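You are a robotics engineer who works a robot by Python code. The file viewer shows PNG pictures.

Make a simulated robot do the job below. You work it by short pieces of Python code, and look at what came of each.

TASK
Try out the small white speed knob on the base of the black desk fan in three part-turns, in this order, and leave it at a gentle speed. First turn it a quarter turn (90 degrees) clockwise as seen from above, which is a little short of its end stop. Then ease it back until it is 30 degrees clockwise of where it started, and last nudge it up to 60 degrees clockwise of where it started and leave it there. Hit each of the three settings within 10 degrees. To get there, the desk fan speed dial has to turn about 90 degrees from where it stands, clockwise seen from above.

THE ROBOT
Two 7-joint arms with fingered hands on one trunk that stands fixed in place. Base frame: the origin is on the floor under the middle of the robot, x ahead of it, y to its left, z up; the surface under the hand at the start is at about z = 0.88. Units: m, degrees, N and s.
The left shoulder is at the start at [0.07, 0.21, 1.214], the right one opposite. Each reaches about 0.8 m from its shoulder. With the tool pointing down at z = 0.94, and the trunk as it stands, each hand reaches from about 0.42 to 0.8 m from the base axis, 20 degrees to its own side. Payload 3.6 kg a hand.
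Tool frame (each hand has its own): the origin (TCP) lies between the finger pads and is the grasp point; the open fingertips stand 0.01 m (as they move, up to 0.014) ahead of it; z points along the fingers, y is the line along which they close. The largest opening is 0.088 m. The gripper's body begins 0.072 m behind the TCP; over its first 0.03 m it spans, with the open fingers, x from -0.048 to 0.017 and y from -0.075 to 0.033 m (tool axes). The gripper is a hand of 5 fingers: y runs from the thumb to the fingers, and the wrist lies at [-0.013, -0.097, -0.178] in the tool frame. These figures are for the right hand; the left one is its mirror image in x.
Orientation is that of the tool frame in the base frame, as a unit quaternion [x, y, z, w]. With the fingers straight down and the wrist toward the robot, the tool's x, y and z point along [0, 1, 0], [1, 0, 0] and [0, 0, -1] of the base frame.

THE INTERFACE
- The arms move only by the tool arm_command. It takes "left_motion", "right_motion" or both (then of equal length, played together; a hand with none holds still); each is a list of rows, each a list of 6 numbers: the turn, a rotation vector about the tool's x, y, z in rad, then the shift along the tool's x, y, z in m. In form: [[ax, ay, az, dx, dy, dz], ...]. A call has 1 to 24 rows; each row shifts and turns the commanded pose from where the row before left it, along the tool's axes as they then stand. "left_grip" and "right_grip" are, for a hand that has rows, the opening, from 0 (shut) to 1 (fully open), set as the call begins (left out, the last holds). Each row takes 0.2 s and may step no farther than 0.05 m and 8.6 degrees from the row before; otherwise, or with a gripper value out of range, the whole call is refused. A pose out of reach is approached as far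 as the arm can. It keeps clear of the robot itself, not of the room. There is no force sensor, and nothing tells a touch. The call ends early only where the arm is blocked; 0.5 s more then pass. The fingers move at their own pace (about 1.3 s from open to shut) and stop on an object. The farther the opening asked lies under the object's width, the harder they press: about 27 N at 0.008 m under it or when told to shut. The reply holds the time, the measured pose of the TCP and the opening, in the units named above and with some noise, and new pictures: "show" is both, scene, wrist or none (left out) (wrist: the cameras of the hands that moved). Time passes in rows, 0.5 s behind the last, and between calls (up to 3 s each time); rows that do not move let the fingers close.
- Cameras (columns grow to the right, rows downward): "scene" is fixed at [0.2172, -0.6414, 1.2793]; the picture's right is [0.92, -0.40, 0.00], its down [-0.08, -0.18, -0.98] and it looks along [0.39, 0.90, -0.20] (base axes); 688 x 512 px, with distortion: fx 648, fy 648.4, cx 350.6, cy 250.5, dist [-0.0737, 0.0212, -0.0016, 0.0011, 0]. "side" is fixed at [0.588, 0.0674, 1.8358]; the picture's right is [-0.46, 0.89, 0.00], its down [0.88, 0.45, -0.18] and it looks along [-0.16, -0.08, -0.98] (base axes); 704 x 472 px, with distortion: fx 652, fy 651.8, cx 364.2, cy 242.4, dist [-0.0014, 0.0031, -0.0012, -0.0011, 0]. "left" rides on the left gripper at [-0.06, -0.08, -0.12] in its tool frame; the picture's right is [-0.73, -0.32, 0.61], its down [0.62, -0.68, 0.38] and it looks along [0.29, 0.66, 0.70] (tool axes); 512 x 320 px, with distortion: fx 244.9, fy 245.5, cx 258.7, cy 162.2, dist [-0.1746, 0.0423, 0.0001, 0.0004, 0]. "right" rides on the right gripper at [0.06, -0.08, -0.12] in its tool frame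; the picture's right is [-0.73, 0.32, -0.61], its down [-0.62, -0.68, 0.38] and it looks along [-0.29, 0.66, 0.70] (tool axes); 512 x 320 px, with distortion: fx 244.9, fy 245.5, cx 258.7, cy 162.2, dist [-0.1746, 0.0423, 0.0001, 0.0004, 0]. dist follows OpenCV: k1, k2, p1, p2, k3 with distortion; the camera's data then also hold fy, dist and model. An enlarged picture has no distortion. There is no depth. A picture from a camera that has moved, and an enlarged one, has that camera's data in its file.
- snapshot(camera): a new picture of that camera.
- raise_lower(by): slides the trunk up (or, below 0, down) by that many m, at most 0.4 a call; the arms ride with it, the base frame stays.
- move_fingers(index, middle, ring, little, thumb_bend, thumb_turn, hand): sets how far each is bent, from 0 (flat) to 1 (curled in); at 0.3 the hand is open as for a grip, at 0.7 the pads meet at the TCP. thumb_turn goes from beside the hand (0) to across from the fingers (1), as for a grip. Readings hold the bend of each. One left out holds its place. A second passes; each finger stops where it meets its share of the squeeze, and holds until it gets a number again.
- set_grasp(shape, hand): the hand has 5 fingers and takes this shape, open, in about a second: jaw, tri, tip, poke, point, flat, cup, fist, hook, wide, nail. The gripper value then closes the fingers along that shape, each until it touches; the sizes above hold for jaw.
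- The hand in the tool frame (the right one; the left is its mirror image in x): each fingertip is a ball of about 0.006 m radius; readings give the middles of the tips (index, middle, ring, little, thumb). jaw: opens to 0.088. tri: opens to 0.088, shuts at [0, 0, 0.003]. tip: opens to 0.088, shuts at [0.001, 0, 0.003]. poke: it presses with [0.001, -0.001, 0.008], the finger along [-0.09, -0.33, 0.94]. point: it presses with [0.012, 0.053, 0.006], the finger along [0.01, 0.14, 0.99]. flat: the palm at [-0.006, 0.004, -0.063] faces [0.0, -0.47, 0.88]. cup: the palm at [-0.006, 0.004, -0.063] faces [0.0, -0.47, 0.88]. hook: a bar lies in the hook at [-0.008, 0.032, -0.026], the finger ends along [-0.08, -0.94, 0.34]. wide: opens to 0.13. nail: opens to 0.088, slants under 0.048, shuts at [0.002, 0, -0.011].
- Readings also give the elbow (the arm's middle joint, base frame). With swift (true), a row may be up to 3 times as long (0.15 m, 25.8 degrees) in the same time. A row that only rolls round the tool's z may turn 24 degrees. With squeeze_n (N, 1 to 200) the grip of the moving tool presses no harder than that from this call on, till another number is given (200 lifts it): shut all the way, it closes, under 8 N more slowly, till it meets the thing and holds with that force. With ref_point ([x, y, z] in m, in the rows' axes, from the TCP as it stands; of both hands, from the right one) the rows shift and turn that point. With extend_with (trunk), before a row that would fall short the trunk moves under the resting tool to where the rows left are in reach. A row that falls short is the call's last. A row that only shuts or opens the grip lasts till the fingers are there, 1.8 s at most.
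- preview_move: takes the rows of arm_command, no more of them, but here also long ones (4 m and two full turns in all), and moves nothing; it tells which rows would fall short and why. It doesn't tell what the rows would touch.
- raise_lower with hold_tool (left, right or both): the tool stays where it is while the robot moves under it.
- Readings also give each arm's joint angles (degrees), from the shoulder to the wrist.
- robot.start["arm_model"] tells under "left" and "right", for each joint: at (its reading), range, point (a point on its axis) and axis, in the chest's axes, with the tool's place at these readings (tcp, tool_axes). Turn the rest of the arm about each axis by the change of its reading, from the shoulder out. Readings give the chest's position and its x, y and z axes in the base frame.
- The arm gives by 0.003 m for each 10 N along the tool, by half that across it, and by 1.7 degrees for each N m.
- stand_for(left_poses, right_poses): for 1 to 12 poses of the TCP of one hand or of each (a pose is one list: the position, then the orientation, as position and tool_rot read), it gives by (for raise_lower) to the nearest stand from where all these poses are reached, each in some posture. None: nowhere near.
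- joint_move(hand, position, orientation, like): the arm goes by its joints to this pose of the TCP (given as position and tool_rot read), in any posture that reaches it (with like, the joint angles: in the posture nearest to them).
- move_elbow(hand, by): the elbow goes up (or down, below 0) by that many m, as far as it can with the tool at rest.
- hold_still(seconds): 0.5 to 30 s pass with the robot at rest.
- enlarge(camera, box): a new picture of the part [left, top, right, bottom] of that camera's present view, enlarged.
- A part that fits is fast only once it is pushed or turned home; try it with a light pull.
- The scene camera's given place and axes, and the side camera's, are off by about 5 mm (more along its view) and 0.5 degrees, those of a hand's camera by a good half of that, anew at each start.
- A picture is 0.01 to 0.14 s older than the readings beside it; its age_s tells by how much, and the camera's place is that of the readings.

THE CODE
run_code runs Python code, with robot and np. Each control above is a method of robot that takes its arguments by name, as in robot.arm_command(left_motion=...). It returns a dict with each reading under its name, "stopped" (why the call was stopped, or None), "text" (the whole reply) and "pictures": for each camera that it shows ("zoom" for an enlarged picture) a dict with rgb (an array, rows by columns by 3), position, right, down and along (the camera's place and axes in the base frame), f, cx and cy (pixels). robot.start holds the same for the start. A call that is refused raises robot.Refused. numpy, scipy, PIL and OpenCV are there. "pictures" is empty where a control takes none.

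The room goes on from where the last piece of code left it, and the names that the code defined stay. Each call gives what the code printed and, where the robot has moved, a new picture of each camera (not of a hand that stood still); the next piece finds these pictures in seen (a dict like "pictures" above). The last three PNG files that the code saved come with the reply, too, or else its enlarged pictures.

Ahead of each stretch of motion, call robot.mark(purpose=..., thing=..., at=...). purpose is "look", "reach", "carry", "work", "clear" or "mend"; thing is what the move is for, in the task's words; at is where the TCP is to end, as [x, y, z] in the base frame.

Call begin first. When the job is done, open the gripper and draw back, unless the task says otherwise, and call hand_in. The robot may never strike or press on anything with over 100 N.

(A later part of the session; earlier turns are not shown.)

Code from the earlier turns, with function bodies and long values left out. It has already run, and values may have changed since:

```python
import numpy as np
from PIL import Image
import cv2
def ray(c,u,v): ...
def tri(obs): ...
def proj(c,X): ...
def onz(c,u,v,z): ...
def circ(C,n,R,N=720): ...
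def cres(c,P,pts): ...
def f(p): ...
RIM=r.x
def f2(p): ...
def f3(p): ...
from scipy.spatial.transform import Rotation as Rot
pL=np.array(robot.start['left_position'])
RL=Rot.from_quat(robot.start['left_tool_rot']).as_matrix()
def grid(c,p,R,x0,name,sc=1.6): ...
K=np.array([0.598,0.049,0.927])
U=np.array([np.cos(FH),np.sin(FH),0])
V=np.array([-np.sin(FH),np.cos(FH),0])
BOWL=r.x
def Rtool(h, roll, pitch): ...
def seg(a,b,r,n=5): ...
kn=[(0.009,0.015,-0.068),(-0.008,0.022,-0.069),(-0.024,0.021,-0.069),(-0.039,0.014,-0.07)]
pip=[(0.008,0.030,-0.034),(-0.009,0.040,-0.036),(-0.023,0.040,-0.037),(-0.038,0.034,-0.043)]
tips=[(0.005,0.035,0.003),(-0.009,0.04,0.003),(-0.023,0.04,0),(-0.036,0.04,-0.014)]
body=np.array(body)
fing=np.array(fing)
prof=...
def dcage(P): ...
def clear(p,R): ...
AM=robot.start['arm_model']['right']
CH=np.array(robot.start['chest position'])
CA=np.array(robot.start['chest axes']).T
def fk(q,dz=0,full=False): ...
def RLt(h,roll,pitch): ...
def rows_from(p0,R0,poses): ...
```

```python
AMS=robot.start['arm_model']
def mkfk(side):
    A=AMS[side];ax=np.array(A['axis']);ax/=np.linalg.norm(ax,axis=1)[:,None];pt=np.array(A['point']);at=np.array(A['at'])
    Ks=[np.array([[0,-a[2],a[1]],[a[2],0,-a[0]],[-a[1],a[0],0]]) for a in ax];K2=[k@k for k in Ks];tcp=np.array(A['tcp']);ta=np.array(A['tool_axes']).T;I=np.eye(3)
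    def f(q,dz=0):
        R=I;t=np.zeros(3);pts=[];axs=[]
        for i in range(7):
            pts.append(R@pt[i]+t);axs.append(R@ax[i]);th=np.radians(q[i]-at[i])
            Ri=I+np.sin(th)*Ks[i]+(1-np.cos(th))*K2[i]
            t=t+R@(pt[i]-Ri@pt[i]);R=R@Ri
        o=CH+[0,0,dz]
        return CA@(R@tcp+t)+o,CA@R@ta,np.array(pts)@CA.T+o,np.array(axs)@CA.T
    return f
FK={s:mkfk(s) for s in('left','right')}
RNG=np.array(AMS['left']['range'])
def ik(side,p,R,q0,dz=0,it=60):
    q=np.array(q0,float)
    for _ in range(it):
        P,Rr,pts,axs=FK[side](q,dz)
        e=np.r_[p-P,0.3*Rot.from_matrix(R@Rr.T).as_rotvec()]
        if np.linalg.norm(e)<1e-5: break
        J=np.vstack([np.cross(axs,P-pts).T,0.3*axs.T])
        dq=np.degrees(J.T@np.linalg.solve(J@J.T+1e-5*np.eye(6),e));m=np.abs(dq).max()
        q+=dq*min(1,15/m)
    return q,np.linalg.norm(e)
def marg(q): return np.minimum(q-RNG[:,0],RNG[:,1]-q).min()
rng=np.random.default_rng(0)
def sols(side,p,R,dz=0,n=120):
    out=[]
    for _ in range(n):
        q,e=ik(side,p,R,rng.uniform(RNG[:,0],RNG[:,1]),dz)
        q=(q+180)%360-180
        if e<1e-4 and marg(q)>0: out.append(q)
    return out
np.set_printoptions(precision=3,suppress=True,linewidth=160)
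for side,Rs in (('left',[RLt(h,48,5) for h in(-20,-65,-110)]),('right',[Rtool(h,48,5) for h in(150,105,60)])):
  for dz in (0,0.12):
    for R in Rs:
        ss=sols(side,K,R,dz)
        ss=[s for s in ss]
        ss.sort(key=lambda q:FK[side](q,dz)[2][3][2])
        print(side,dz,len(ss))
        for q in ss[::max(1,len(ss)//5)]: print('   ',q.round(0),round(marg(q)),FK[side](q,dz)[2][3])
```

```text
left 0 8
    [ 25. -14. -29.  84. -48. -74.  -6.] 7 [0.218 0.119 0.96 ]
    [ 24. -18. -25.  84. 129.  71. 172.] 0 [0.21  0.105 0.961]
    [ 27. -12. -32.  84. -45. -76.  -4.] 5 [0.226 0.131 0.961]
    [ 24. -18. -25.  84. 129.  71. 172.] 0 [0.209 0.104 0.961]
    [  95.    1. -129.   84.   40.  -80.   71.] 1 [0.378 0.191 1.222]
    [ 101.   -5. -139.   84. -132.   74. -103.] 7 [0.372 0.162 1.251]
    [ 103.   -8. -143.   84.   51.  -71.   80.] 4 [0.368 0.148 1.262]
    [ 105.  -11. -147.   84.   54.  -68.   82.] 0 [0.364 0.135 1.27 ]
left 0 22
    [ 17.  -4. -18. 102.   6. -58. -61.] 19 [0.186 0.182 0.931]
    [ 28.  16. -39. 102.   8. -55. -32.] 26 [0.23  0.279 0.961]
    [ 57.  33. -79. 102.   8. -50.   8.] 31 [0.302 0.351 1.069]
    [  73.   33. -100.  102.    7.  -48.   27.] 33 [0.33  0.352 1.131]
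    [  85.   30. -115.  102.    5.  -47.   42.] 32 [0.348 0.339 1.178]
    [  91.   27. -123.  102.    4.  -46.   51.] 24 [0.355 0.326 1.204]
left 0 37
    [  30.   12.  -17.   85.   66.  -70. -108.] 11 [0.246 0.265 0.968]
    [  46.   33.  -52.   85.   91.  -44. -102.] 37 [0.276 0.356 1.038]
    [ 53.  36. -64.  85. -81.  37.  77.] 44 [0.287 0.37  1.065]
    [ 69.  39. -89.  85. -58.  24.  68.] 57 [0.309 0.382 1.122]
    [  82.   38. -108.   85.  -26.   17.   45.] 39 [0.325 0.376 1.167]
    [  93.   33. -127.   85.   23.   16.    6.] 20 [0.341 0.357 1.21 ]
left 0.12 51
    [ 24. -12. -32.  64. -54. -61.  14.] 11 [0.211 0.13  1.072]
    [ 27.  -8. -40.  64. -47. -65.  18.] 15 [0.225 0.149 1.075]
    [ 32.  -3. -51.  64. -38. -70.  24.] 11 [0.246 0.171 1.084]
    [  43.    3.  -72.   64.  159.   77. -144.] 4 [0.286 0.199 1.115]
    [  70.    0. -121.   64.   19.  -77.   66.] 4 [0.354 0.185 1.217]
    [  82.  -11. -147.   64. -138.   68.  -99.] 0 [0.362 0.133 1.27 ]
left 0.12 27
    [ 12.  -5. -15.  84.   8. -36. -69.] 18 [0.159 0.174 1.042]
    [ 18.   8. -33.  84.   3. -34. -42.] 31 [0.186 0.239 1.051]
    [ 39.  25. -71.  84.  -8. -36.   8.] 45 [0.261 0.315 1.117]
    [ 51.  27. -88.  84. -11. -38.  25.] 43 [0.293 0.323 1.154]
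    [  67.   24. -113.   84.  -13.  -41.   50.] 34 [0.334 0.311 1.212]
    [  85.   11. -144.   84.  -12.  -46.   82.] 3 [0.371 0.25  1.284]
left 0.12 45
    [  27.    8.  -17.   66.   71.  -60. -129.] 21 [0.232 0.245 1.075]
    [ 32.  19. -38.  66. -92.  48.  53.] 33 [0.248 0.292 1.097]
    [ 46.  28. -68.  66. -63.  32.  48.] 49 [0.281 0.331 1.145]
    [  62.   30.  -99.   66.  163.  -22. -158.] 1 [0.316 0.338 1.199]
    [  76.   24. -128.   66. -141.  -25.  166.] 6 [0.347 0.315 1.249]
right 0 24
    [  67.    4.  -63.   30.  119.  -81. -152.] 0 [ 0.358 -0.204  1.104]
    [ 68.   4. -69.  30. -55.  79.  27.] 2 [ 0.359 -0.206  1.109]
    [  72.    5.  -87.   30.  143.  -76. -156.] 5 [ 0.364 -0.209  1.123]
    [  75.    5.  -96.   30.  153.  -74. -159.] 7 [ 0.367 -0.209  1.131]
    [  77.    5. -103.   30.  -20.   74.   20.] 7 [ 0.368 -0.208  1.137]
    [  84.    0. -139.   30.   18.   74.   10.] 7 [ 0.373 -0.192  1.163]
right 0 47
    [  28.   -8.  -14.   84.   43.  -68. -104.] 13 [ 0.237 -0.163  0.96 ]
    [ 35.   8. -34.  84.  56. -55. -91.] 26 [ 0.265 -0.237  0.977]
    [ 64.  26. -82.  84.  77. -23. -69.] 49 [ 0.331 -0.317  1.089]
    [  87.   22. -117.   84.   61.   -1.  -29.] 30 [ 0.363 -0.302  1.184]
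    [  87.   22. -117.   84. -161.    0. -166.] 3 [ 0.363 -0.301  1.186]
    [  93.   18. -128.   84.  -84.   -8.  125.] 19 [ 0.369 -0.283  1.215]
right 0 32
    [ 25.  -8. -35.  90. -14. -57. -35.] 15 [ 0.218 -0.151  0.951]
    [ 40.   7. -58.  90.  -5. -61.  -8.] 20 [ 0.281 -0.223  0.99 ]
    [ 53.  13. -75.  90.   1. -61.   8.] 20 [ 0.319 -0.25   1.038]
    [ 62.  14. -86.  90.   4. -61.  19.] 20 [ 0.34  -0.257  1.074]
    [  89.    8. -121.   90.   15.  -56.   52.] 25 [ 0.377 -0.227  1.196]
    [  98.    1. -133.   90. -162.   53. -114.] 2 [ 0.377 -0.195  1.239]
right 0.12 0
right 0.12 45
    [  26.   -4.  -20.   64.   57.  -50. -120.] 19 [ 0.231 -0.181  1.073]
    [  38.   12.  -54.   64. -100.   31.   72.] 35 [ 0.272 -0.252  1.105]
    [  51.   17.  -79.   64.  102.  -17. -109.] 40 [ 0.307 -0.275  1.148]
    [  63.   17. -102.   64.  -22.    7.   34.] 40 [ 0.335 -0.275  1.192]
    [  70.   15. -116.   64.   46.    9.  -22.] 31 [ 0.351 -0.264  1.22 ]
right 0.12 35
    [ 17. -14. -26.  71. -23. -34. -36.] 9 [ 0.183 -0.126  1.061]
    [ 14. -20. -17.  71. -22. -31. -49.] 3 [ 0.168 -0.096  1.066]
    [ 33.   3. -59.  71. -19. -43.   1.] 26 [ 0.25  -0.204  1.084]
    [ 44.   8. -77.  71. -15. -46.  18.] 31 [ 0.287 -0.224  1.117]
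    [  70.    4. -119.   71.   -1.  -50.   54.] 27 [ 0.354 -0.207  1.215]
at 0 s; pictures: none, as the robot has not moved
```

```python
def family(side,p,R,dz,q0,n=140,step=3):
    # follow the self motion both ways
    out=[]
    q0,e=ik(side,p,R,q0,dz)
    if e>1e-4: return out
    for sg in (1,-1):
        q=q0.copy();prev=None
        for _ in range(n):
            P,Rr,pts,axs=FK[side](q,dz);J=np.vstack([np.cross(axs,P-pts).T,axs.T]);nv=np.linalg.svd(J)[2][-1]
            if prev is None: nv=nv*sg*np.sign(nv[2]+1e-9)
            elif nv@prev<0: nv=-nv
            prev=nv;q,e=ik(side,p,R,q+step*nv,dz,10)
            if e>1e-4: break
            out.append((q+180)%360-180)
    return out
qL0=np.array(robot.start['left_joint angles']);qR0=np.array(robot.start['right_joint angles'])
for side,q0,Rs in (('left',qL0,[(h,RLt(h,48,5)) for h in(-25,-45,-115)]),('right',qR0,[(h,Rtool(h,48,5)) for h in(140,50)])):
  for dz in (-0.3,-0.15,0,0.1,0.17):
    for h,R in Rs:
        ss=sols(side,K,R,dz,50)
        allq=[]
        for s in ss[:4]:
            for q in family(side,K,R,dz,s,60,5):
                for v in (q,):
                    allq.append(v)
        allq+=ss
        fl=[q for q in allq if q[1]>90];nf=[q for q in allq if q[1]<=90]
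        bf=max(fl,key=marg) if fl else None;bn=max(nf,key=marg) if nf else None
        print(side,dz,h,'flip',None if bf is None else (bf.round(0),round(marg(bf))),'low',None if bn is None else (bn.round(0),round(marg(bn))))
```

```text
left -0.3 -25 flip None low (array([ 141.,    2., -131.,   91., -101.,   65., -133.]), 16)
left -0.3 -45 flip None low (array([ 137.,   17., -123.,  101.,   65.,  -56.,   37.]), 24)
left -0.3 -115 flip (array([-60., 142.,  69.,  85., -25.,  40.,  73.]), 5) low (array([ 117.,   39., -106.,   85.,  -31.,   42.,   77.]), 39)
left -0.15 -25 flip None low (array([ 124.,    0., -135.,   97.,   60.,  -68.,   67.]), 12)
left -0.15 -45 flip None low (array([ 119.,   16., -127.,  107.,   40.,  -61.,   56.]), 20)
left -0.15 -115 flip None low (array([ 93.,  42., -98.,  91., -45.,  32.,  73.]), 49)
left 0 -25 flip None low (array([ 24., -12., -29.,  88., -43., -71., -10.]), 10)
left 0 -45 flip None low (array([ 20.,  -4., -28.,  98., -21., -62., -29.]), 19)
left 0 -115 flip None low (array([ 72.,  38., -94.,  81., -43.,  28.,  53.]), 53)
left 0.1 -25 flip None low (array([ 24.,  -6., -38.,  73., -44., -64.,  10.]), 17)
left 0.1 -45 flip None low (array([ 23.,   6., -42.,  84., -25., -51.,  -5.]), 29)
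left 0.1 -115 flip None low (array([ 62.,  31., -94.,  66., -28.,  29.,  30.]), 52)
left 0.17 -25 flip None low (array([ 32.,  -2., -55.,  56., -39., -61.,  31.]), 20)
left 0.17 -45 flip None low (array([ 31.,  11., -62.,  69., -29., -47.,  22.]), 34)
left 0.17 -115 flip None low (array([ 54.,  22., -91.,  47., -22.,  36.,  15.]), 45)
right -0.3 140 flip None low (array([ 116.,   15., -117.,   56.,    0.,   65.,   46.]), 16)
right -0.3 50 flip None low (array([ 134.,    4., -119.,   90., -111.,   55., -145.]), 26)
right -0.15 140 flip None low (array([ 103.,   17., -119.,   63.,   -1.,   54.,   33.]), 27)
right -0.15 50 flip None low (array([ 117.,    1., -125.,   95.,   45.,  -59.,   55.]), 22)
right 0 140 flip None low (array([  84.,   12., -119.,   51.,   -2.,   53.,   19.]), 28)
right 0 50 flip None low (array([  94.,   -0., -127.,   86.,   24.,  -63.,   61.]), 18)
right 0.1 140 flip None low None
right 0.1 50 flip None low (array([ 39.,   2., -67.,  71., -20., -56.,  14.]), 25)
right 0.17 140 flip None low None
right 0.17 50 flip None low (array([ 47.,  -1., -90.,  54., -18., -50.,  40.]), 22)
at 0 s; pictures: none, as the robot has not moved
```

```python
MIR=np.array([-1,1,1,1.])
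def clearS(side,p,R,pts=None):
    A=np.vstack([body,fing])*(MIR if side=='left' else 1);P=p+A[:,:3]@R.T;rr=A[:,3]
    if pts is not None:
        F=np.array(seg(pts[3],pts[5],0.048,10));P=np.vstack([P,F[:,:3]]);rr=np.r_[rr,F[:,3]]
    c=(dcage(P)-rr).min()
    t=(P[:,2]-rr-0.88).min()
    db=np.maximum(np.linalg.norm(P[:,:2]-BOWL[:2],axis=1)-BOWL[3],0)
    bw=(np.hypot(db,np.maximum(P[:,2]-BOWL[2],0))-rr).min()
    return np.array([c,t,bw])
def trace(side,q0,q1,dz,pr=True):
    p0=FK[side](q0,dz)[0];p1=FK[side](q1,dz)[0];dev=0;cm=np.ones(3)
    for t in np.linspace(0,1,11):
        P,R,pts,_=FK[side](q0+(q1-q0)*t,dz);u=np.clip((P-p0)@(p1-p0)/((p1-p0)@(p1-p0)),0,1);d=np.linalg.norm(P-p0-u*(p1-p0));dev=max(dev,d)
        c=clearS(side,P,R,pts);cm=np.minimum(cm,c)
        if pr: print(round(t,1),P,round(d,3),c,pts[3])
    return dev,cm
def dirh(h): return np.array([np.cos(np.radians(h)),np.sin(np.radians(h)),0])
for side,q0,R,dzs,seeds in (('left',qL0,RLt(-25,48,5),(0,0.1),[[24,-6,-38,73,-44,-64,10],[95,1,-129,84,40,-80,71]]),('right',qR0,Rtool(140,48,5),(0,),[[84,12,-119,51,-2,53,19],[60,10,-70,51,130,-53,-150]])):
  for dz in dzs:
    for back,up in ((0.07,0.04),(0.12,0.08)):
      P1=K-back*dirh(25)+[0,0,up]
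      res=[]
      for s in seeds:
        for q in family(side,P1,R,dz,s,40,6):
            if marg(q)>3: res.append(q)
      print(side,dz,P1,len(res))
      for q in res[::max(1,len(res)//6)]:
          dev,cm=trace(side,q0,q,dz,False);print('   ',q.round(0),round(marg(q)),round(dev,3),cm)
```

```text
left 0 [0.535 0.019 0.967] 5
    [ 113.  -10. -138.  101.   53.  -77.   86.] 4 0.172 [ 0.032  0.014 -0.007]
    [ 115.  -12. -141.  101.   55.  -74.   88.] 6 0.167 [ 0.032  0.013 -0.008]
    [ 117.  -15. -143.  101.   57.  -71.   90.] 4 0.161 [ 0.032  0.012 -0.008]
    [ 113.  -10. -139.  101.   54.  -76.   86.] 5 0.17 [ 0.032  0.014 -0.008]
    [ 116.  -13. -142.  101.   56.  -73.   88.] 5 0.165 [ 0.032  0.013 -0.008]
left 0 [ 0.489 -0.002  1.007] 5
    [ 123.  -15. -135.  108.   63.  -78.   89.] 3 0.135 [0.042 0.075 0.035]
    [ 126.  -17. -137.  108.   65.  -75.   91.] 6 0.128 [0.034 0.073 0.032]
    [ 128.  -20. -139.  108.   67.  -71.   92.] 3 0.131 [0.028 0.071 0.029]
    [ 125.  -16. -136.  108.   64.  -76.   90.] 5 0.131 [0.037 0.074 0.033]
    [ 127.  -19. -138.  108.   66.  -72.   92.] 4 0.125 [0.03  0.072 0.03 ]
left 0.1 [0.535 0.019 0.967] 11
    [ 15. -10. -39.  89. -50. -73.   1.] 8 0.35 [ 0.032 -0.026  0.01 ]
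    [ 13. -12. -37.  89. -52. -70.  -1.] 11 0.35 [ 0.032 -0.027  0.008]
    [ 11. -15. -34.  89. -54. -67.  -3.] 8 0.351 [ 0.032 -0.029  0.005]
    [  9. -17. -31.  89. -57. -65.  -5.] 6 0.351 [ 0.032 -0.03   0.003]
    [ 19.  -5. -45.  89. -44. -77.   6.] 4 0.348 [ 0.032 -0.023  0.014]
    [ 19.  -5. -46.  89. -44. -77.   6.] 4 0.348 [ 0.032 -0.023  0.015]
    [ 17.  -7. -43.  89. -47. -75.   4.] 6 0.349 [ 0.032 -0.024  0.012]
    [ 15. -10. -40.  89. -49. -73.   1.] 8 0.35 [ 0.032 -0.026  0.01 ]
    [ 13. -12. -37.  89. -52. -70.  -1.] 11 0.35 [ 0.032 -0.027  0.008]
    [ 11. -15. -34.  89. -54. -67.  -3.] 8 0.351 [ 0.032 -0.028  0.006]
    [  9. -17. -31.  89. -57. -65.  -5.] 6 0.351 [ 0.032 -0.03   0.003]
left 0.1 [ 0.489 -0.002  1.007] 4
    [  6. -17. -39. 100. -58. -75.  -7.] 6 0.351 [ 0.061 -0.024  0.033]
    [  4. -20. -37. 100. -60. -72.  -9.] 3 0.352 [ 0.061 -0.026  0.031]
    [  7. -16. -40. 100. -57. -76.  -7.] 5 0.35 [ 0.061 -0.023  0.034]
    [  5. -18. -38. 100. -59. -73.  -9.] 5 0.351 [ 0.061 -0.025  0.032]
right 0 [0.535 0.019 0.967] 52
    [  93.   28. -118.   82.   -7.   40.   24.] 29 0.305 [0.008 0.075 0.07 ]
    [ 77.  32. -93.  82. -38.  46.  44.] 35 0.301 [0.017 0.075 0.07 ]
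    [ 58.  29. -64.  82. -65.  60.  57.] 21 0.283 [0.034 0.075 0.07 ]
    [  96.   26. -124.   82.    1.   40.   19.] 23 0.304 [0.008 0.075 0.07 ]
    [  64.   31.  -74.   82.  123.  -55. -126.] 26 0.268 [0.067 0.052 0.07 ]
    [  47.   21.  -44.   82.   98.  -73. -118.] 8 0.288 [0.067 0.034 0.07 ]
    [  80.   32.  -99.   82.  147.  -44. -139.] 17 0.249 [0.061 0.063 0.07 ]
right 0 [ 0.489 -0.002  1.007] 55
    [ 101.   37. -121.   99.   -8.   35.   28.] 26 0.265 [0.032 0.115 0.078]
    [ 81.  42. -94.  99. -41.  42.  53.] 39 0.258 [0.058 0.115 0.078]
    [ 57.  38. -61.  99. -68.  58.  68.] 23 0.231 [0.078 0.115 0.078]
    [ 106.   34. -129.   99.    4.   35.   19.] 18 0.262 [0.022 0.115 0.078]
    [  61.   39.  -67.   99.  116.  -55. -114.] 26 0.235 [0.092 0.094 0.078]
    [  72.   42.  -82.   99.  128.  -47. -120.] 34 0.227 [0.092 0.102 0.078]
    [  94.   39. -112.   99.  158.  -37. -142.] 6 0.21 [0.089 0.115 0.078]
at 0 s; pictures: none, as the robot has not moved
```

```python
for side,q0 in (('left',qL0),('right',qR0)):
    P,R,_,_=FK[side](q0)
    fam=family(side,P,R,0,q0,70,4)
    print(side);
    for q in fam[::6]: print(q.round(0),round(marg(q)),FK[side](q)[2][3])
```

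```text
left
[-16. 125.  28. 118.  96. -54.  50.] 22 [0.145 0.453 1.388]
[-26. 117.  43. 118.  90. -65.  50.] 16 [0.159 0.474 1.347]
[-40. 113.  61. 118.  86. -72.  50.] 9 [0.172 0.483 1.314]
[-55. 111.  78. 118.  83. -78.  49.] 3 [0.184 0.487 1.287]
[-70. 110.  96. 118.  80. -84.  49.] -4 [0.195 0.488 1.263]
[-85. 112. 113. 118.  77. -89.  47.] -19 [0.207 0.485 1.238]
[-99. 115. 131. 118.  73. -96.  46.] -33 [0.222 0.478 1.21 ]
[-111.  122.  147.  118.   67. -105.   42.] -45 [0.242 0.462 1.174]
[-119.  132.  161.  118.   59. -115.   37.] -53 [0.268 0.432 1.135]
[-123.  144.  171.  118.   48. -125.   28.] -57 [0.295 0.389 1.102]
[-124.  155.  179.  118.   34. -133.   17.] -58 [0.316 0.34  1.082]
[-124.  165. -174.  118.   18. -137.    3.] -58 [0.332 0.293 1.074]
[-11. 132.  19. 118. 102. -46.  48.] 15 [0.137 0.431 1.419]
[ -7. 144.   8. 118. 113. -34.  42.] 3 [0.129 0.387 1.46 ]
[ -6. 154.   1. 118. 128. -25.  32.] -7 [0.127 0.344 1.486]
[ -6. 161.  -3. 118. 145. -20.  18.] -14 [0.129 0.311 1.5  ]
[ -6. 166.  -7. 118. 162. -18.   3.] -19 [0.132 0.286 1.507]
[ -7. 171.  -9. 118. 180. -17. -13.] -24 [0.136 0.264 1.511]
[  -8.  175.  -12.  118. -163.  -18.  -28.] -28 [0.14  0.242 1.513]
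[  -9. -180.  -16.  118. -145.  -20.  -44.] -157 [0.147 0.217 1.513]
[ -11. -173.  -20.  118. -129.  -25.  -58.] -150 [0.157 0.184 1.509]
[ -15. -164.  -27.  118. -114.  -34.  -68.] -141 [0.174 0.14  1.496]
[ -22. -154.  -38.  118. -102.  -46.  -74.] -131 [0.199 0.092 1.469]
[ -32. -145.  -51.  118.  -94.  -58.  -76.] -122 [0.227 0.054 1.43 ]
right
[-23. 137.  38. 107. 104. -56.  50.] 10 [ 0.183 -0.409  1.422]
[-33. 130.  53. 107.  96. -66.  52.] 15 [ 0.202 -0.432  1.383]
[-46. 126.  70. 107.  90. -75.  52.] 6 [ 0.221 -0.445  1.347]
[-59. 124.  87. 107.  84. -83.  52.] -2 [ 0.239 -0.449  1.313]
[-73. 125. 105. 107.  79. -91.  51.] -10 [ 0.257 -0.447  1.28 ]
[ -86.  128.  121.  107.   72. -100.   48.] -20 [ 0.277 -0.437  1.245]
[ -97.  134.  137.  107.   65. -109.   45.] -31 [ 0.298 -0.417  1.208]
[-105.  143.  151.  107.   55. -119.   39.] -39 [ 0.32  -0.385  1.173]
[-110.  153.  163.  107.   42. -127.   30.] -46 [ 0.339 -0.343  1.145]
[-113.  163.  171.  107.   27. -133.   18.] -52 [ 0.352 -0.298  1.127]
[-114.  172.  179.  107.   11. -136.    5.] -55 [ 0.36  -0.253  1.12 ]
[-113. -179. -174.  107.   -5. -137.   -9.] -156 [ 0.363 -0.209  1.12 ]
[-18. 143.  29. 107. 111. -49.  47.] 4 [ 0.171 -0.386  1.447]
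[-13. 152.  18. 107. 124. -39.  39.] -5 [ 0.158 -0.345  1.478]
[-10. 161.  10. 107. 140. -32.  28.] -14 [ 0.151 -0.304  1.497]
[-10. 169.   4. 107. 157. -28.  15.] -22 [ 0.149 -0.269  1.507]
[ -9. 175.  -1. 107. 174. -26.   0.] -28 [ 0.149 -0.238  1.511]
[ -10. -179.   -6.  107. -168.  -26.  -14.] -156 [ 0.151 -0.208  1.512]
[ -11. -172.  -11.  107. -151.  -29.  -28.] -149 [ 0.155 -0.175  1.509]
[ -13. -165.  -18.  107. -134.  -34.  -41.] -142 [ 0.164 -0.138  1.499]
[ -17. -156.  -27.  107. -119.  -42.  -51.] -133 [ 0.178 -0.096  1.479]
[ -24. -146.  -39.  107. -107.  -53.  -57.] -123 [ 0.198 -0.056  1.448]
[ -34. -139.  -54.  107.  -98.  -64.  -60.] -116 [ 0.221 -0.027  1.41 ]
[ -46. -134.  -70.  107.  -91.  -74.  -61.] -111 [ 0.244 -0.01   1.371]
at 0 s; pictures: none, as the robot has not moved
```

```python
from scipy.optimize import minimize
def pathcost(side,q0,q1,dz,P1,R1,qg,det=False):
    Ps=[];Rs=[];pen=0;cm=np.ones(3)
    for t in np.linspace(0,1,9):
        P,R,pts,_=FK[side](q0+(q1-q0)*t,dz);Ps.append(P);Rs.append(R)
        if t>0:
            c=clearS(side,P,R,pts);cm=np.minimum(cm,c)
    Ps=np.array(Ps);L=np.linalg.norm(np.diff(Ps,axis=0),axis=1).sum()
    A=sum(Rot.from_matrix(Rs[i].T@Rs[i+1]).magnitude() for i in range(8))
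    d=Ps[-1]-Ps[0];u=np.clip((Ps-Ps[0])@d/(d@d),0,1);dev=np.linalg.norm(Ps-Ps[0]-np.outer(u,d),axis=1).max()
    L2=np.linalg.norm(Ps[-1]-P1);A2=Rot.from_matrix(Rs[-1].T@R1).magnitude()
    sink=min(Ps[0,2],Ps[-1,2])-Ps[:,2].min()
    pen=20*np.maximum(0.06-cm,0).sum()+0.02*max(0,15-marg(q1))+0.02*max(0,q1[1]-62)+5*max(0,dev-0.13)+5*max(0,sink-0.02)
    if det: return dict(L=L,A=np.degrees(A),dev=dev,L2=L2,A2=np.degrees(A2),cm=cm,sink=sink,P=Ps[-1])
    return L+1.2*L2+0.1*(A+1.2*A2)+pen+0.0006*np.linalg.norm(q1-qg)
BEST={}
for side,q0,R1,dz,qg in (('left',qL0,RLt(-25,48,5),0.0,[24,-12,-29,88,-43,-71,-10]),('left',qL0,RLt(-25,48,5),0.1,[24,-6,-38,73,-44,-64,10]),('right',qR0,Rtool(140,48,5),0,[84,12,-119,51,-2,53,19]),('right',qR0,Rtool(140,48,5),0,[72,12,-90,51,145,-55,-140])):
    P1=K-0.07*dirh(25)+[0,0,0.04];qg=np.array(qg,float)
    r=minimize(lambda q:pathcost(side,q0,q,dz,P1,R1,qg),0.6*qg+0.4*np.array([10,60,-30,115,40,-50,0]),method='Powell',options=dict(maxfev=2500,xtol=0.3,ftol=1e-3))
    print(side,dz,r.x.round(0),round(r.fun,3),pathcost(side,q0,r.x,dz,P1,R1,qg,True));BEST[(side,dz,qg[4])]=r.x
```

```text
left 0.0 [ -2.  62.  14. 124.  85. -42. -13.] 0.782 {'L': np.float64(0.11639537356631188), 'A': np.float64(52.14201189691386), 'dev': np.float64(0.03676599635104002), 'L2': np.float64(0.29214950467656275), 'A2': np.float64(60.479727269983975), 'cm': array([0.085, 0.148, 0.293]), 'sink': np.float64(0.0), 'P': array([0.49 , 0.274, 1.104])}
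left 0.1 [ 16.  58. -30. 103.  72. -20. -13.] 0.964 {'L': np.float64(0.3967152435615001), 'A': np.float64(45.426281839950725), 'dev': np.float64(0.12283606925408841), 'L2': np.float64(0.23171696233333022), 'A2': np.float64(58.67863000213024), 'cm': array([0.06 , 0.114, 0.252]), 'sink': np.float64(0.0), 'P': array([0.552, 0.244, 1.022])}
right 0 [ 66.  40. -81.  76. 149.  -5. -54.] 1.999 {'L': np.float64(0.7139196789852595), 'A': np.float64(80.7715091536845), 'dev': np.float64(0.2449532696553382), 'L2': np.float64(0.18779108621068233), 'A2': np.float64(110.96702264298492), 'cm': array([0.06 , 0.083, 0.163]), 'sink': np.float64(0.0), 'P': array([ 0.68 , -0.097,  0.994])}
right 0 [ 50.  62. -39. 128. 111. -40. -46.] 1.07 {'L': np.float64(0.4206663302103171), 'A': np.float64(95.45236245306944), 'dev': np.float64(0.13000000678257226), 'L2': np.float64(0.23808236956936563), 'A2': np.float64(51.88859875531395), 'cm': array([0.15 , 0.2  , 0.203]), 'sink': np.float64(0.01973480084824697), 'P': array([ 0.427, -0.082,  1.154])}
at 0 s; pictures: none, as the robot has not moved
```

```python
from scipy.spatial.transform import Slerp
def hrp(R):
    # heading, roll (left-hand sense), pitch
    y=R[:,1];h=np.degrees(np.arctan2(y[1],y[0]));pit=np.degrees(np.arcsin(y[2]))
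    R0=Rtool(h,0,pit);ro=np.degrees(Rot.from_matrix(R0.T@R).as_rotvec()[1]);return np.array([h,ro,pit])
print(hrp(RLt(-25,48,5)))
qs=BEST[('left',0.0,-43.0)];P,R,pts,_=FK['left'](qs);print(P,hrp(R),pts[3])
def interp(keys,n):
    out=[]
    for (p0,R0),(p1,R1) in zip(keys[:-1],keys[1:]):
        sl=Slerp([0,1],Rot.from_matrix([R0,R1]))
        for t in np.linspace(0,1,n+1)[1:]: out.append((p0+(p1-p0)*t,sl(t).as_matrix()))
    return out
def sim(q,poses,dz=0,every=3,side='left'):
    q=q.copy();mid=RNG.mean(1);half=(RNG[:,1]-RNG[:,0])/2
    for i,(p,R) in enumerate(poses):
        q,e=ik(side,p,R,q,dz)
        for _ in range(3):
            P,Rr,pts,axs=FK[side](q,dz);J=np.vstack([np.cross(axs,P-pts).T,axs.T]);nv=np.linalg.svd(J)[2][-1]
            g=((q-mid)/half)**7/half;q,e=ik(side,p,R,q-nv*np.clip(3000*(nv@g),-2,2),dz)
        P,Rr,pts,axs=FK[side](q,dz)
        if i%every==every-1: print(p,hrp(R).round(0),q.round(0),round(marg(q)),clearS(side,p,R,pts),pts[3])
    return q
# candidates further along the way
for Pst,o in (((0.48,0.24,1.08),(-50,25,0)),((0.48,0.22,1.06),(-55,35,0)),((0.48,0.18,1.04),(-55,40,3)),((0.49,0.25,1.09),(-45,20,0))):
    Pst=np.array(Pst);R=RLt(*o)
    fam=[q for q in family('left',Pst,R,0,qs,30,6) if marg(q)>10]
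    sc=[(trace('left',qL0,q,0,False),q) for q in fam];sc.sort(key=lambda a:a[0][0])
    print(Pst,o)
    for (dev,cm),q in sc[::max(1,len(sc)//4)]: print('   ',q.round(0),round(marg(q)),round(dev,3),cm)
```

```text
[-25.  48.   5.]
[0.49  0.274 1.104] [-35.902   0.57   36.394] [0.095 0.484 1.076]
[0.48 0.24 1.08] (-50, 25, 0)
    [ 60.  70. -49. 130.  65. -70.  -1.] 11 0.121 [0.058 0.187 0.24 ]
    [ 79.  73. -71. 130.  66. -63.   2.] 14 0.128 [0.058 0.186 0.24 ]
    [ 137.   68. -136.  130.   69.  -45.   11.] 11 0.136 [0.058 0.179 0.236]
    [ 106.   74. -101.  130.   68.  -56.    6.] 14 0.139 [0.058 0.183 0.24 ]
    [ 118.   73. -114.  130.   68.  -52.    7.] 14 0.14 [0.058 0.182 0.24 ]
[0.48 0.22 1.06] (-55, 35, 0)
[0.48 0.18 1.04] (-55, 40, 3)
[0.49 0.25 1.09] (-45, 20, 0)
    [ 67.  70. -54. 125.  70. -71.   2.] 10 0.125 [0.055 0.196 0.258]
    [ 82.  72. -72. 125.  72. -65.   4.] 16 0.13 [0.055 0.195 0.258]
    [ 136.   68. -133.  125.   77.  -47.   10.] 14 0.136 [0.055 0.187 0.253]
    [ 128.   70. -124.  125.   76.  -51.    9.] 19 0.139 [0.055 0.188 0.258]
    [ 113.   72. -107.  125.   75.  -56.    7.] 19 0.14 [0.055 0.191 0.258]
at 0 s; pictures: none, as the robot has not moved
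```

```python
def hrpR(R): a=hrp(R);a[1]*=-1;return a
qs=BEST[('right',0,145.0)];P,R,pts,_=FK['right'](qs);print(P,hrpR(R),pts[3])
for Pst,o in (((0.45,-0.12,1.12),(70,20,0)),((0.46,-0.12,1.10),(90,20,0)),((0.47,-0.10,1.08),(100,30,5)),((0.45,-0.14,1.12),(90,10,10)),((0.47,-0.07,1.05),(115,35,5)),((0.46,-0.10,1.09),(100,20,20))):
    Pst=np.array(Pst);R=Rtool(*o)
    fam=[q for q in family('right',Pst,R,0,qs,30,6) if marg(q)>10 and q[5]<0]
    sc=[(trace('right',qR0,q,0,False),q) for q in fam];sc.sort(key=lambda a:a[0][0])
    print(Pst,o)
    for (dev,cm),q in sc[::max(1,len(sc)//4)]: print('   ',q.round(0),round(marg(q)),round(dev,3),cm)
```

```text
[ 0.427 -0.082  1.154] [94.535 24.713 35.01 ] [ 0.207 -0.473  1.128]
[ 0.45 -0.12  1.12] (70, 20, 0)
    [ 82.  56. -65. 129.  80. -70.  -3.] 11 0.188 [0.126 0.217 0.188]
    [ 140.   51. -131.  129.   93.  -35.   -1.] 15 0.19 [0.117 0.228 0.188]
    [ 97.  58. -81. 129.  83. -62.  -2.] 15 0.191 [0.126 0.222 0.188]
    [101.  59. -86. 129.  83. -60.  -2.] 15 0.192 [0.126 0.223 0.188]
    [108.  59. -94. 129.  85. -56.  -1.] 15 0.193 [0.126 0.225 0.188]
[ 0.46 -0.12  1.1 ] (90, 20, 0)
    [ 136.   50. -135.  121.  124.  -31.  -49.] 12 0.189 [0.114 0.208 0.168]
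    [ 80.  57. -67. 121.  95. -64. -34.] 17 0.192 [0.122 0.202 0.168]
    [ 87.  58. -76. 121.  97. -60. -34.] 21 0.194 [0.122 0.203 0.168]
    [ 116.   58. -109.  121.  108.  -44.  -39.] 23 0.197 [0.122 0.208 0.168]
[ 0.47 -0.1   1.08] (100, 30, 5)
    [ 131.   51. -136.  122.  133.  -20.  -74.] 11 0.184 [0.108 0.187 0.15 ]
    [ 75.  59. -69. 122.  95. -51. -50.] 22 0.19 [0.115 0.181 0.15 ]
    [ 55.  51. -45. 122.  88. -65. -50.] 16 0.192 [0.115 0.173 0.15 ]
    [ 89.  60. -86. 122. 100. -43. -51.] 22 0.195 [0.115 0.185 0.15 ]
    [ 107.   59. -107.  122.  108.  -34.  -55.] 22 0.197 [0.114 0.187 0.15 ]
[ 0.45 -0.14  1.12] (90, 10, 10)
    [ 69.  59. -52. 115. 110. -69. -40.] 12 0.182 [0.138 0.218 0.195]
    [ 86.  63. -73. 115. 117. -60. -44.] 21 0.189 [0.138 0.22  0.195]
    [ 97.  64. -86. 115. 122. -56. -47.] 25 0.194 [0.138 0.221 0.195]
    [104.  64. -94. 115. 125. -53. -49.] 28 0.196 [0.138 0.221 0.195]
    [ 114.   63. -107.  115.  130.  -49.  -53.] 29 0.198 [0.138 0.222 0.195]
[ 0.47 -0.07  1.05] (115, 35, 5)
    [ 121.   47. -133.  117.  154.  -21. -109.] 10 0.181 [0.106 0.157 0.119]
    [ 109.   52. -118.  117.  131.  -27.  -90.] 27 0.193 [0.107 0.157 0.119]
    [  95.   55. -100.  117.  117.  -35.  -80.] 27 0.2 [0.11  0.157 0.119]
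    [ 72.  54. -72. 117. 104. -48. -73.] 27 0.201 [0.117 0.152 0.119]
    [ 50.  46. -44. 117.  92. -65. -70.] 16 0.207 [0.117 0.14  0.119]
[ 0.46 -0.1   1.09] (100, 20, 20)
    [ 58.  56. -50. 115. 111. -57. -57.] 24 0.179 [0.121 0.182 0.157]
    [ 71.  60. -66. 115. 119. -49. -62.] 29 0.18 [0.121 0.185 0.157]
    [ 45.  47. -31. 115. 102. -69. -53.] 12 0.183 [0.121 0.148 0.157]
    [ 91.  62. -91. 115. 131. -41. -70.] 29 0.187 [0.121 0.188 0.157]
    [ 107.   61. -110.  115.  143.  -35.  -79.] 21 0.189 [0.121 0.188 0.157]
at 0 s; pictures: none, as the robot has not moved
```

```python
def sim(q,poses,dz=0,every=3,side='right'):
    q=q.copy();mid=RNG.mean(1);half=(RNG[:,1]-RNG[:,0])/2
    for i,(p,R) in enumerate(poses):
        q,e=ik(side,p,R,q,dz)
        for _ in range(3):
            P,Rr,pts,axs=FK[side](q,dz);J=np.vstack([np.cross(axs,P-pts).T,axs.T]);nv=np.linalg.svd(J)[2][-1]
            g=((q-mid)/half)**7/half;q,e=ik(side,p,R,q-nv*np.clip(3000*(nv@g),-2,2),dz)
        P,Rr,pts,axs=FK[side](q,dz)
        if i%every==every-1: print(p,hrpR(R).round(0),q.round(0),round(marg(q)),clearS(side,p,R,pts),pts[3])
    return q
R1=Rtool(140,48,5);P1=K-0.07*dirh(25)+[0,0,0.04];qg=np.array([72,12,-90,51,145,-55,-140.])
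def pc(q):
    d=pathcost('right',qR0,q,0,P1,R1,qg,True)
    return d['L']+d['L2']+0.12*np.radians(d['A']+d['A2'])+20*np.maximum(0.08-d['cm'],0).sum()+0.02*max(0,20-marg(q))+0.02*max(0,q[1]-66)+1.0*d['dev']+5*max(0,d['sink']-0.01)
out=[]
for s in (qs,np.array([20,64,-10,120,105,-45,-20.]),np.array([60,64,-55,115,115,-50,-50.])):
    r=minimize(pc,s,method='Powell',options=dict(maxfev=2500,xtol=0.3,ftol=1e-4));out.append((r.fun,r.x))
    print(r.x.round(0),round(r.fun,3),hrpR(FK['right'](r.x)[1]),pathcost('right',qR0,r.x,0,P1,R1,qg,True))
qst=min(out,key=lambda a:a[0])[1]
trace('right',qR0,qst,0)
Ps,Rs_,_,_=FK['right'](qst)
q=sim(qst,interp([(Ps,Rs_),(P1,R1),(K,R1)],12))
q=sim(q,[(K,Rtool(140-a,48,5)) for a in np.arange(5,91,5)])
```

```text
[-13.  66.  22. 124. 134. -20. -67.] 0.81 [59.152 22.044 59.333] {'L': np.float64(0.07758649621098489), 'A': np.float64(88.83648429688411), 'dev': np.float64(0.006067522106037463), 'L2': np.float64(0.36112438597413243), 'A2': np.float64(84.95965413088304), 'cm': array([0.193, 0.169, 0.291]), 'sink': np.float64(0.00186423818952286), 'P': array([ 0.483, -0.268,  1.18 ])}
[-13.  66.  22. 124. 134. -20. -66.] 0.809 [57.872 20.227 59.653] {'L': np.float64(0.07743207294990184), 'A': np.float64(88.53928090847253), 'dev': np.float64(0.00615051293043024), 'L2': np.float64(0.3608475876849233), 'A2': np.float64(85.45933058902031), 'cm': array([0.193, 0.169, 0.29 ]), 'sink': np.float64(0.001816209355510745), 'P': array([ 0.483, -0.267,  1.18 ])}
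[-14.  66.  22. 124. 139. -21. -71.] 0.809 [60.049 21.255 59.784] {'L': np.float64(0.0794832662308822), 'A': np.float64(90.69413279357249), 'dev': np.float64(0.006375098043878822), 'L2': np.float64(0.35697348906397525), 'A2': np.float64(84.27199370533435), 'cm': array([0.193, 0.169, 0.285]), 'sink': np.float64(0.0016864325083396636), 'P': array([ 0.479, -0.264,  1.177])}
0.0 [ 0.519 -0.227  1.228] 0.0 [0.181 0.338 0.33 ] [ 0.18  -0.403  1.428]
0.1 [ 0.51  -0.241  1.218] 0.004 [0.191 0.328 0.327] [ 0.168 -0.432  1.405]
0.2 [ 0.502 -0.251  1.208] 0.006 [0.199 0.316 0.323] [ 0.155 -0.457  1.378]
0.3 [ 0.496 -0.258  1.2  ] 0.006 [0.205 0.305 0.317] [ 0.142 -0.479  1.348]
0.4 [ 0.49  -0.263  1.192] 0.004 [0.21  0.294 0.312] [ 0.13  -0.496  1.316]
0.5 [ 0.486 -0.265  1.186] 0.002 [0.214 0.283 0.306] [ 0.117 -0.508  1.281]
0.6 [ 0.484 -0.266  1.181] 0.0 [0.217 0.274 0.3  ] [ 0.106 -0.515  1.245]
0.7 [ 0.482 -0.267  1.179] 0.001 [0.22  0.268 0.295] [ 0.095 -0.518  1.208]
0.8 [ 0.482 -0.266  1.178] 0.002 [0.223 0.242 0.292] [ 0.086 -0.515  1.17 ]
0.9 [ 0.482 -0.267  1.178] 0.002 [0.226 0.205 0.29 ] [ 0.077 -0.508  1.133]
1.0 [ 0.483 -0.267  1.18 ] 0.0 [0.23  0.169 0.29 ] [ 0.07  -0.495  1.097]
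[ 0.496 -0.196  1.127] [89. 41. 50.] [ 10.  52.  -0. 117. 122. -39. -78.] 27 [0.161 0.106 0.221] [ 0.132 -0.453  1.034]
[ 0.509 -0.124  1.073] [110.  49.  35.] [ 24.  42. -16. 108. 114. -54. -92.] 27 [0.107 0.086 0.161] [ 0.19  -0.412  1.014]
[ 0.522 -0.052  1.02 ] [126.  51.  20.] [  39.   37.  -37.   97.  111.  -60. -107.] 21 [0.078 0.103 0.107] [ 0.25  -0.38   1.031]
[0.535 0.019 0.967] [140.  48.   5.] [  55.   27.  -59.   82.  110.  -63. -121.] 18 [0.067 0.075 0.07 ] [ 0.312 -0.329  1.065]
[0.55  0.027 0.957] [140.  48.   5.] [  59.   25.  -64.   76.  115.  -61. -126.] 20 [0.053 0.065 0.074] [ 0.324 -0.318  1.076]
[0.566 0.034 0.947] [140.  48.   5.] [  60.   22.  -66.   69.  117.  -61. -130.] 20 [0.04  0.055 0.082] [ 0.332 -0.301  1.08 ]
[0.582 0.042 0.937] [140.  48.   5.] [  62.   18.  -67.   60.  118.  -63. -134.] 18 [0.029 0.045 0.089] [ 0.339 -0.279  1.082]
[0.598 0.049 0.927] [140.  48.   5.] [  63.   13.  -67.   51.  120.  -65. -139.] 16 [0.022 0.035 0.1  ] [ 0.346 -0.254  1.085]
[0.598 0.049 0.927] [125.  48.   5.] [  58.   20.  -67.   69.  108.  -47. -118.] 34 [0.023 0.035 0.084] [ 0.329 -0.29   1.067]
[0.598 0.049 0.927] [110.  48.   5.] [ 59.  24. -74.  81.  88. -30. -87.] 47 [0.023 0.035 0.048] [ 0.324 -0.312  1.072]
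[0.598 0.049 0.927] [95. 48.  5.] [ 56.  24. -73.  89.  46. -31. -43.] 47 [0.021 0.035 0.022] [ 0.316 -0.308  1.056]
[0.598 0.049 0.927] [80. 48.  5.] [ 47.  18. -63.  92.  19. -44. -23.] 37 [0.019 0.035 0.016] [ 0.297 -0.279  1.018]
[0.598 0.049 0.927] [65. 48.  5.] [ 43.  11. -61.  91.   1. -57. -10.] 24 [0.015 0.035 0.018] [ 0.289 -0.242  1.   ]
[0.598 0.049 0.927] [50. 48.  5.] [ 40.   2. -58.  86. -14. -68.  -1.] 13 [0.012 0.035 0.034] [ 0.281 -0.197  0.991]
at 0 s; pictures: none, as the robot has not moved
```

```python
robot.mark(purpose='reach',thing='white speed knob of the desk fan',at=[0.598,0.049,0.927])
r=robot.set_grasp(shape='tip',hand='right');print(r['text'])
h1=robot.enlarge(camera='scene',box=[380,40,620,215])['pictures']['zoom']
h2=robot.enlarge(camera='side',box=[10,90,190,235])['pictures']['zoom']
pR=np.array(r['right_position']);RR=Rot.from_quat(r['right_tool_rot']).as_matrix()
def gam(c,sc=1.5):
    im=cv2.resize(np.ascontiguousarray(c['rgb']),None,fx=sc,fy=sc,interpolation=cv2.INTER_CUBIC);return (255*(im/255.)**0.6).astype(np.uint8)
def over(c,P,name,sc=1.5,rad=None):
    im=gam(c,sc)
    for X in P:
        q=(proj(c,X)[0]+0.5)*sc-0.5;rr=0.006*c['f']*sc/((X-c['position'])@c['along'])
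        cv2.circle(im,tuple(int(round(a)) for a in q),int(rr),(0,255,0),1)
    Image.fromarray(im).save(name)
T=pR+np.array(r['right_fingertips'])@RR.T
over(h1,T,'a.png');over(h2,T,'b.png')
for q in ([10,52,0,117,122,-39,-78],[10,58,0,120,122,-33,-68],[20,58,-12,120,118,-38,-64]):
    q=np.array(q,float);print(hrpR(FK['right'](q)[1]),pathcost('right',qR0,q,0,P1,R1,qg,True))
```

```text
time_s: 0.9
left_position: [0.4874, 0.2772, 1.1826]
left_tool_rot: [0.707, 0.707, 0.0, -0.001]
left_opening: 0.088
left_shape: jaw
left_bend: [0.3, 0.3, 0.3, 0.3, 0.3, 0.97]
left_fingertips: [[-0.0054, 0.0489, 0.0021], [0.0093, 0.0498, 0.004], [0.0239, 0.0497, 0.0], [0.0359, 0.0482, -0.0158], [0.0, -0.0497, 0.0009]]
left_joint angles: [-14.1, 126.9, 25.3, 117.9, 97.5, -52.5, 49.3]
left_elbow: [0.1424, 0.4495, 1.397]
right_position: [0.5218, -0.2266, 1.2266]
right_tool_rot: [0.706, 0.708, 0.0, -0.001]
right_opening: 0.0882
right_shape: tip
right_bend: [0.31, 0.9, 0.92, 0.92, 0.33, 0.97]
right_fingertips: [[-0.0001, 0.0487, 0.0019], [-0.0081, -0.0022, -0.0353], [-0.0216, -0.0067, -0.0428], [-0.0308, -0.007, -0.0466], [-0.0005, -0.0506, 0.0007]]
right_joint angles: [-21.6, 138.0, 35.7, 107.3, 106.0, -54.3, 49.0]
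right_elbow: [0.1793, -0.4045, 1.4275]
trunk travel left (down, up): [-0.75, 0.19]
chest position: [0.0026, -0.0001, 1.2145]
chest axes: [[1.0, 0.0, -0.0021], [0.0, 1.0, -0.0002], [0.0021, 0.0002, 1.0]]
[88.597 40.208 50.325] {'L': np.float64(0.28597807041978063), 'A': np.float64(95.32793967730551), 'dev': np.float64(0.1176195824068461), 'L2': np.float64(0.27361215227708374), 'A2': np.float64(65.02919734768508), 'cm': array([0.162, 0.106, 0.224]), 'sink': np.float64(0.009911864892282907), 'P': array([ 0.498, -0.199,  1.128])}
[79.805 32.289 52.377] {'L': np.float64(0.2436352608325328), 'A': np.float64(89.67865069723987), 'dev': np.float64(0.10197779496072028), 'L2': np.float64(0.2906281909787335), 'A2': np.float64(70.28063850549866), 'cm': array([0.168, 0.132, 0.24 ]), 'sink': np.float64(0.009409285729284678), 'P': array([ 0.494, -0.203,  1.149])}
[84.876 28.165 46.334] {'L': np.float64(0.3271522575865796), 'A': np.float64(90.43236084858127), 'dev': np.float64(0.1270286388323907), 'L2': np.float64(0.24671932379591074), 'A2': np.float64(63.23097097877954), 'cm': array([0.14 , 0.139, 0.202]), 'sink': np.float64(0.01193803655284209), 'P': array([ 0.482, -0.159,  1.129])}
at 1 s; pictures: scene, side, a.png, b.png
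```

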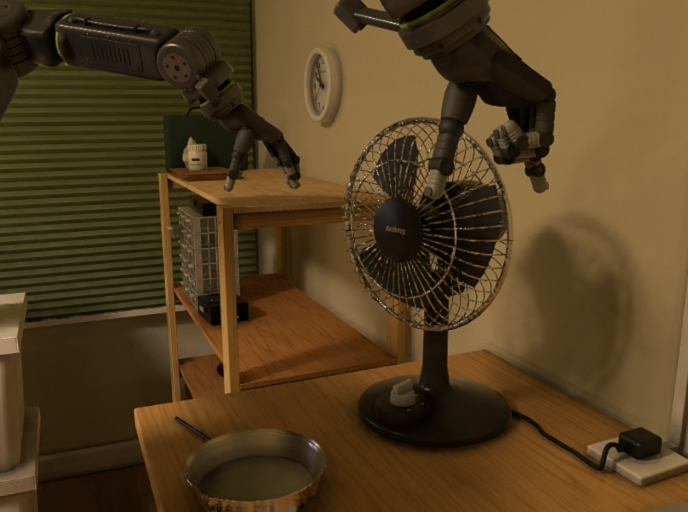

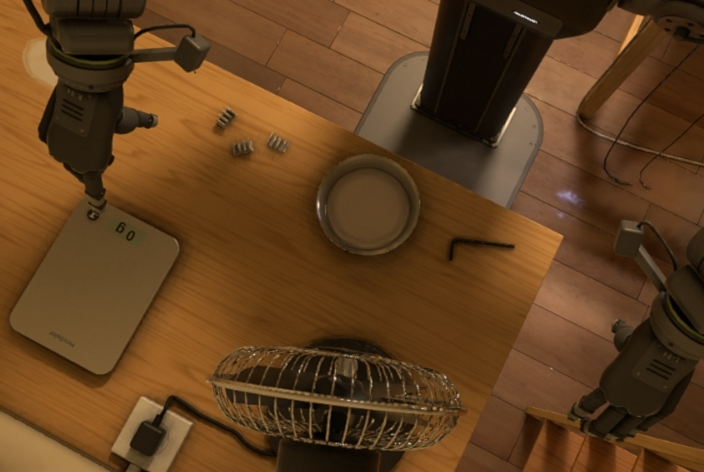

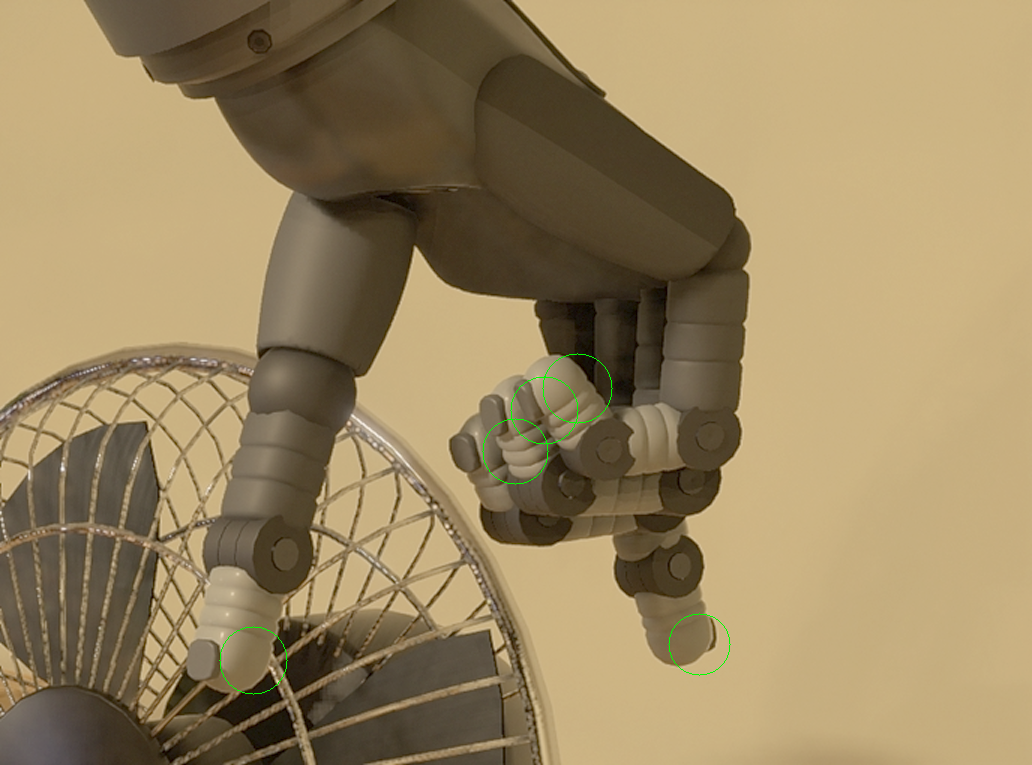

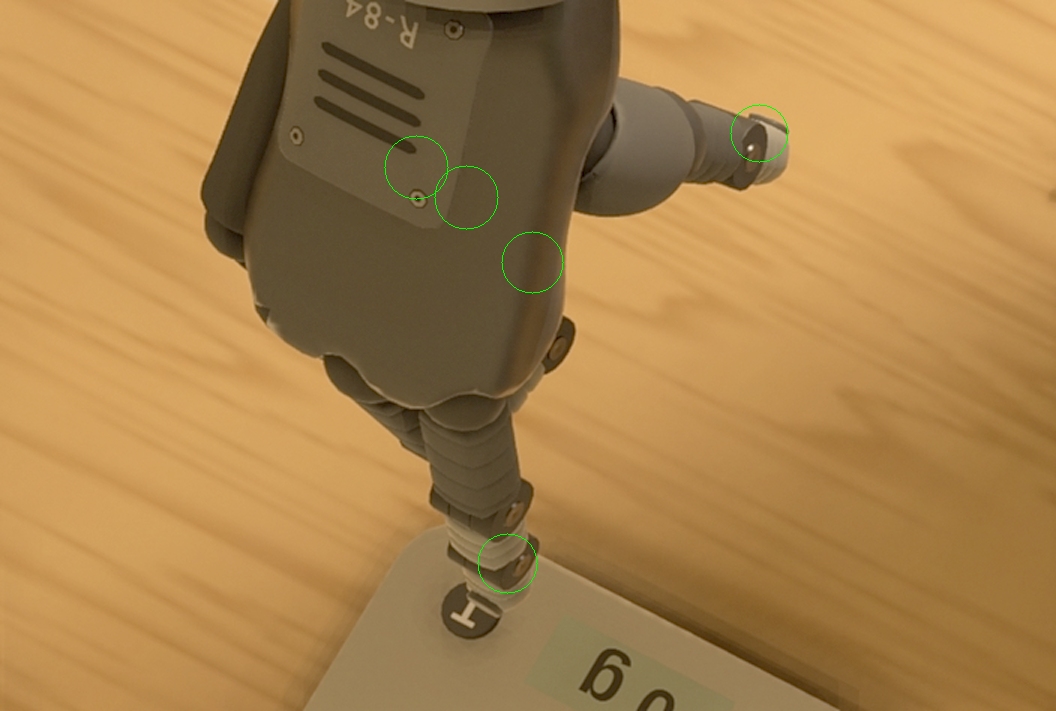

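```python
CAL=[(h1,T[4],(232/1.5,660/1.5)),(h1,T[0],(677/1.5,636/1.5)),(h1,T[3],(553/1.5,386/1.5))]
qst=np.array([0,61,8,122,127,-27,-68.])
Pst,Rst,_,_=FK['right'](qst)
d=pathcost('right',qR0,qst,0,P1,R1,qg,True);print(hrpR(Rst),d)
assert d['dev']<0.1 and d['cm'].min()>0.1
r=robot.joint_move(hand='right',position=[float(a) for a in Pst],orientation=[float(a) for a in Rot.from_matrix(Rst).as_quat()],like=[float(a) for a in qst]);print(r['text'])
```

```text
[70.012 26.794 56.074] {'L': np.float64(0.1760275226098344), 'A': np.float64(87.96831768238415), 'dev': np.float64(0.06543542888233654), 'L2': np.float64(0.3142970473287215), 'A2': np.float64(77.44658075032179), 'cm': array([0.193, 0.141, 0.252]), 'sink': np.float64(0.005066144640540227), 'P': array([ 0.488, -0.23 ,  1.153])}
time_s: 3.3
left_position: [0.4866, 0.2769, 1.1824]
left_tool_rot: [0.707, 0.707, 0.0, -0.001]
left_opening: 0.088
left_shape: jaw
left_bend: [0.3, 0.3, 0.3, 0.3, 0.3, 0.97]
left_fingertips: [[-0.0054, 0.0489, 0.0021], [0.0093, 0.0498, 0.004], [0.0239, 0.0497, 0.0], [0.0359, 0.0482, -0.0158], [0.0, -0.0497, 0.0009]]
left_joint angles: [-14.3, 126.9, 25.4, 117.9, 97.5, -52.4, 49.3]
left_elbow: [0.1424, 0.4495, 1.397]
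right_position: [0.4897, -0.2296, 1.1525]
right_tool_rot: [0.257, 0.827, 0.414, 0.281]
right_opening: 0.0882
right_shape: tip
right_bend: [0.31, 0.93, 0.95, 0.96, 0.3, 0.97]
right_fingertips: [[-0.0001, 0.0487, 0.0019], [-0.0082, -0.0031, -0.0402], [-0.0208, -0.0059, -0.0461], [-0.0306, -0.007, -0.0524], [-0.0005, -0.0506, 0.0007]]
right_joint angles: [-19.2, 118.6, -8.4, 122.3, 76.7, 46.9, 4.0]
right_elbow: [0.1466, -0.4822, 1.3374]
trunk travel left (down, up): [-0.75, 0.19]
chest position: [0.0024, -0.0006, 1.2148]
chest axes: [[1.0, 0.0, -0.002], [0.0, 1.0, 0.0002], [0.002, -0.0002, 1.0]]
at 3 s; pictures: scene, right, side
```

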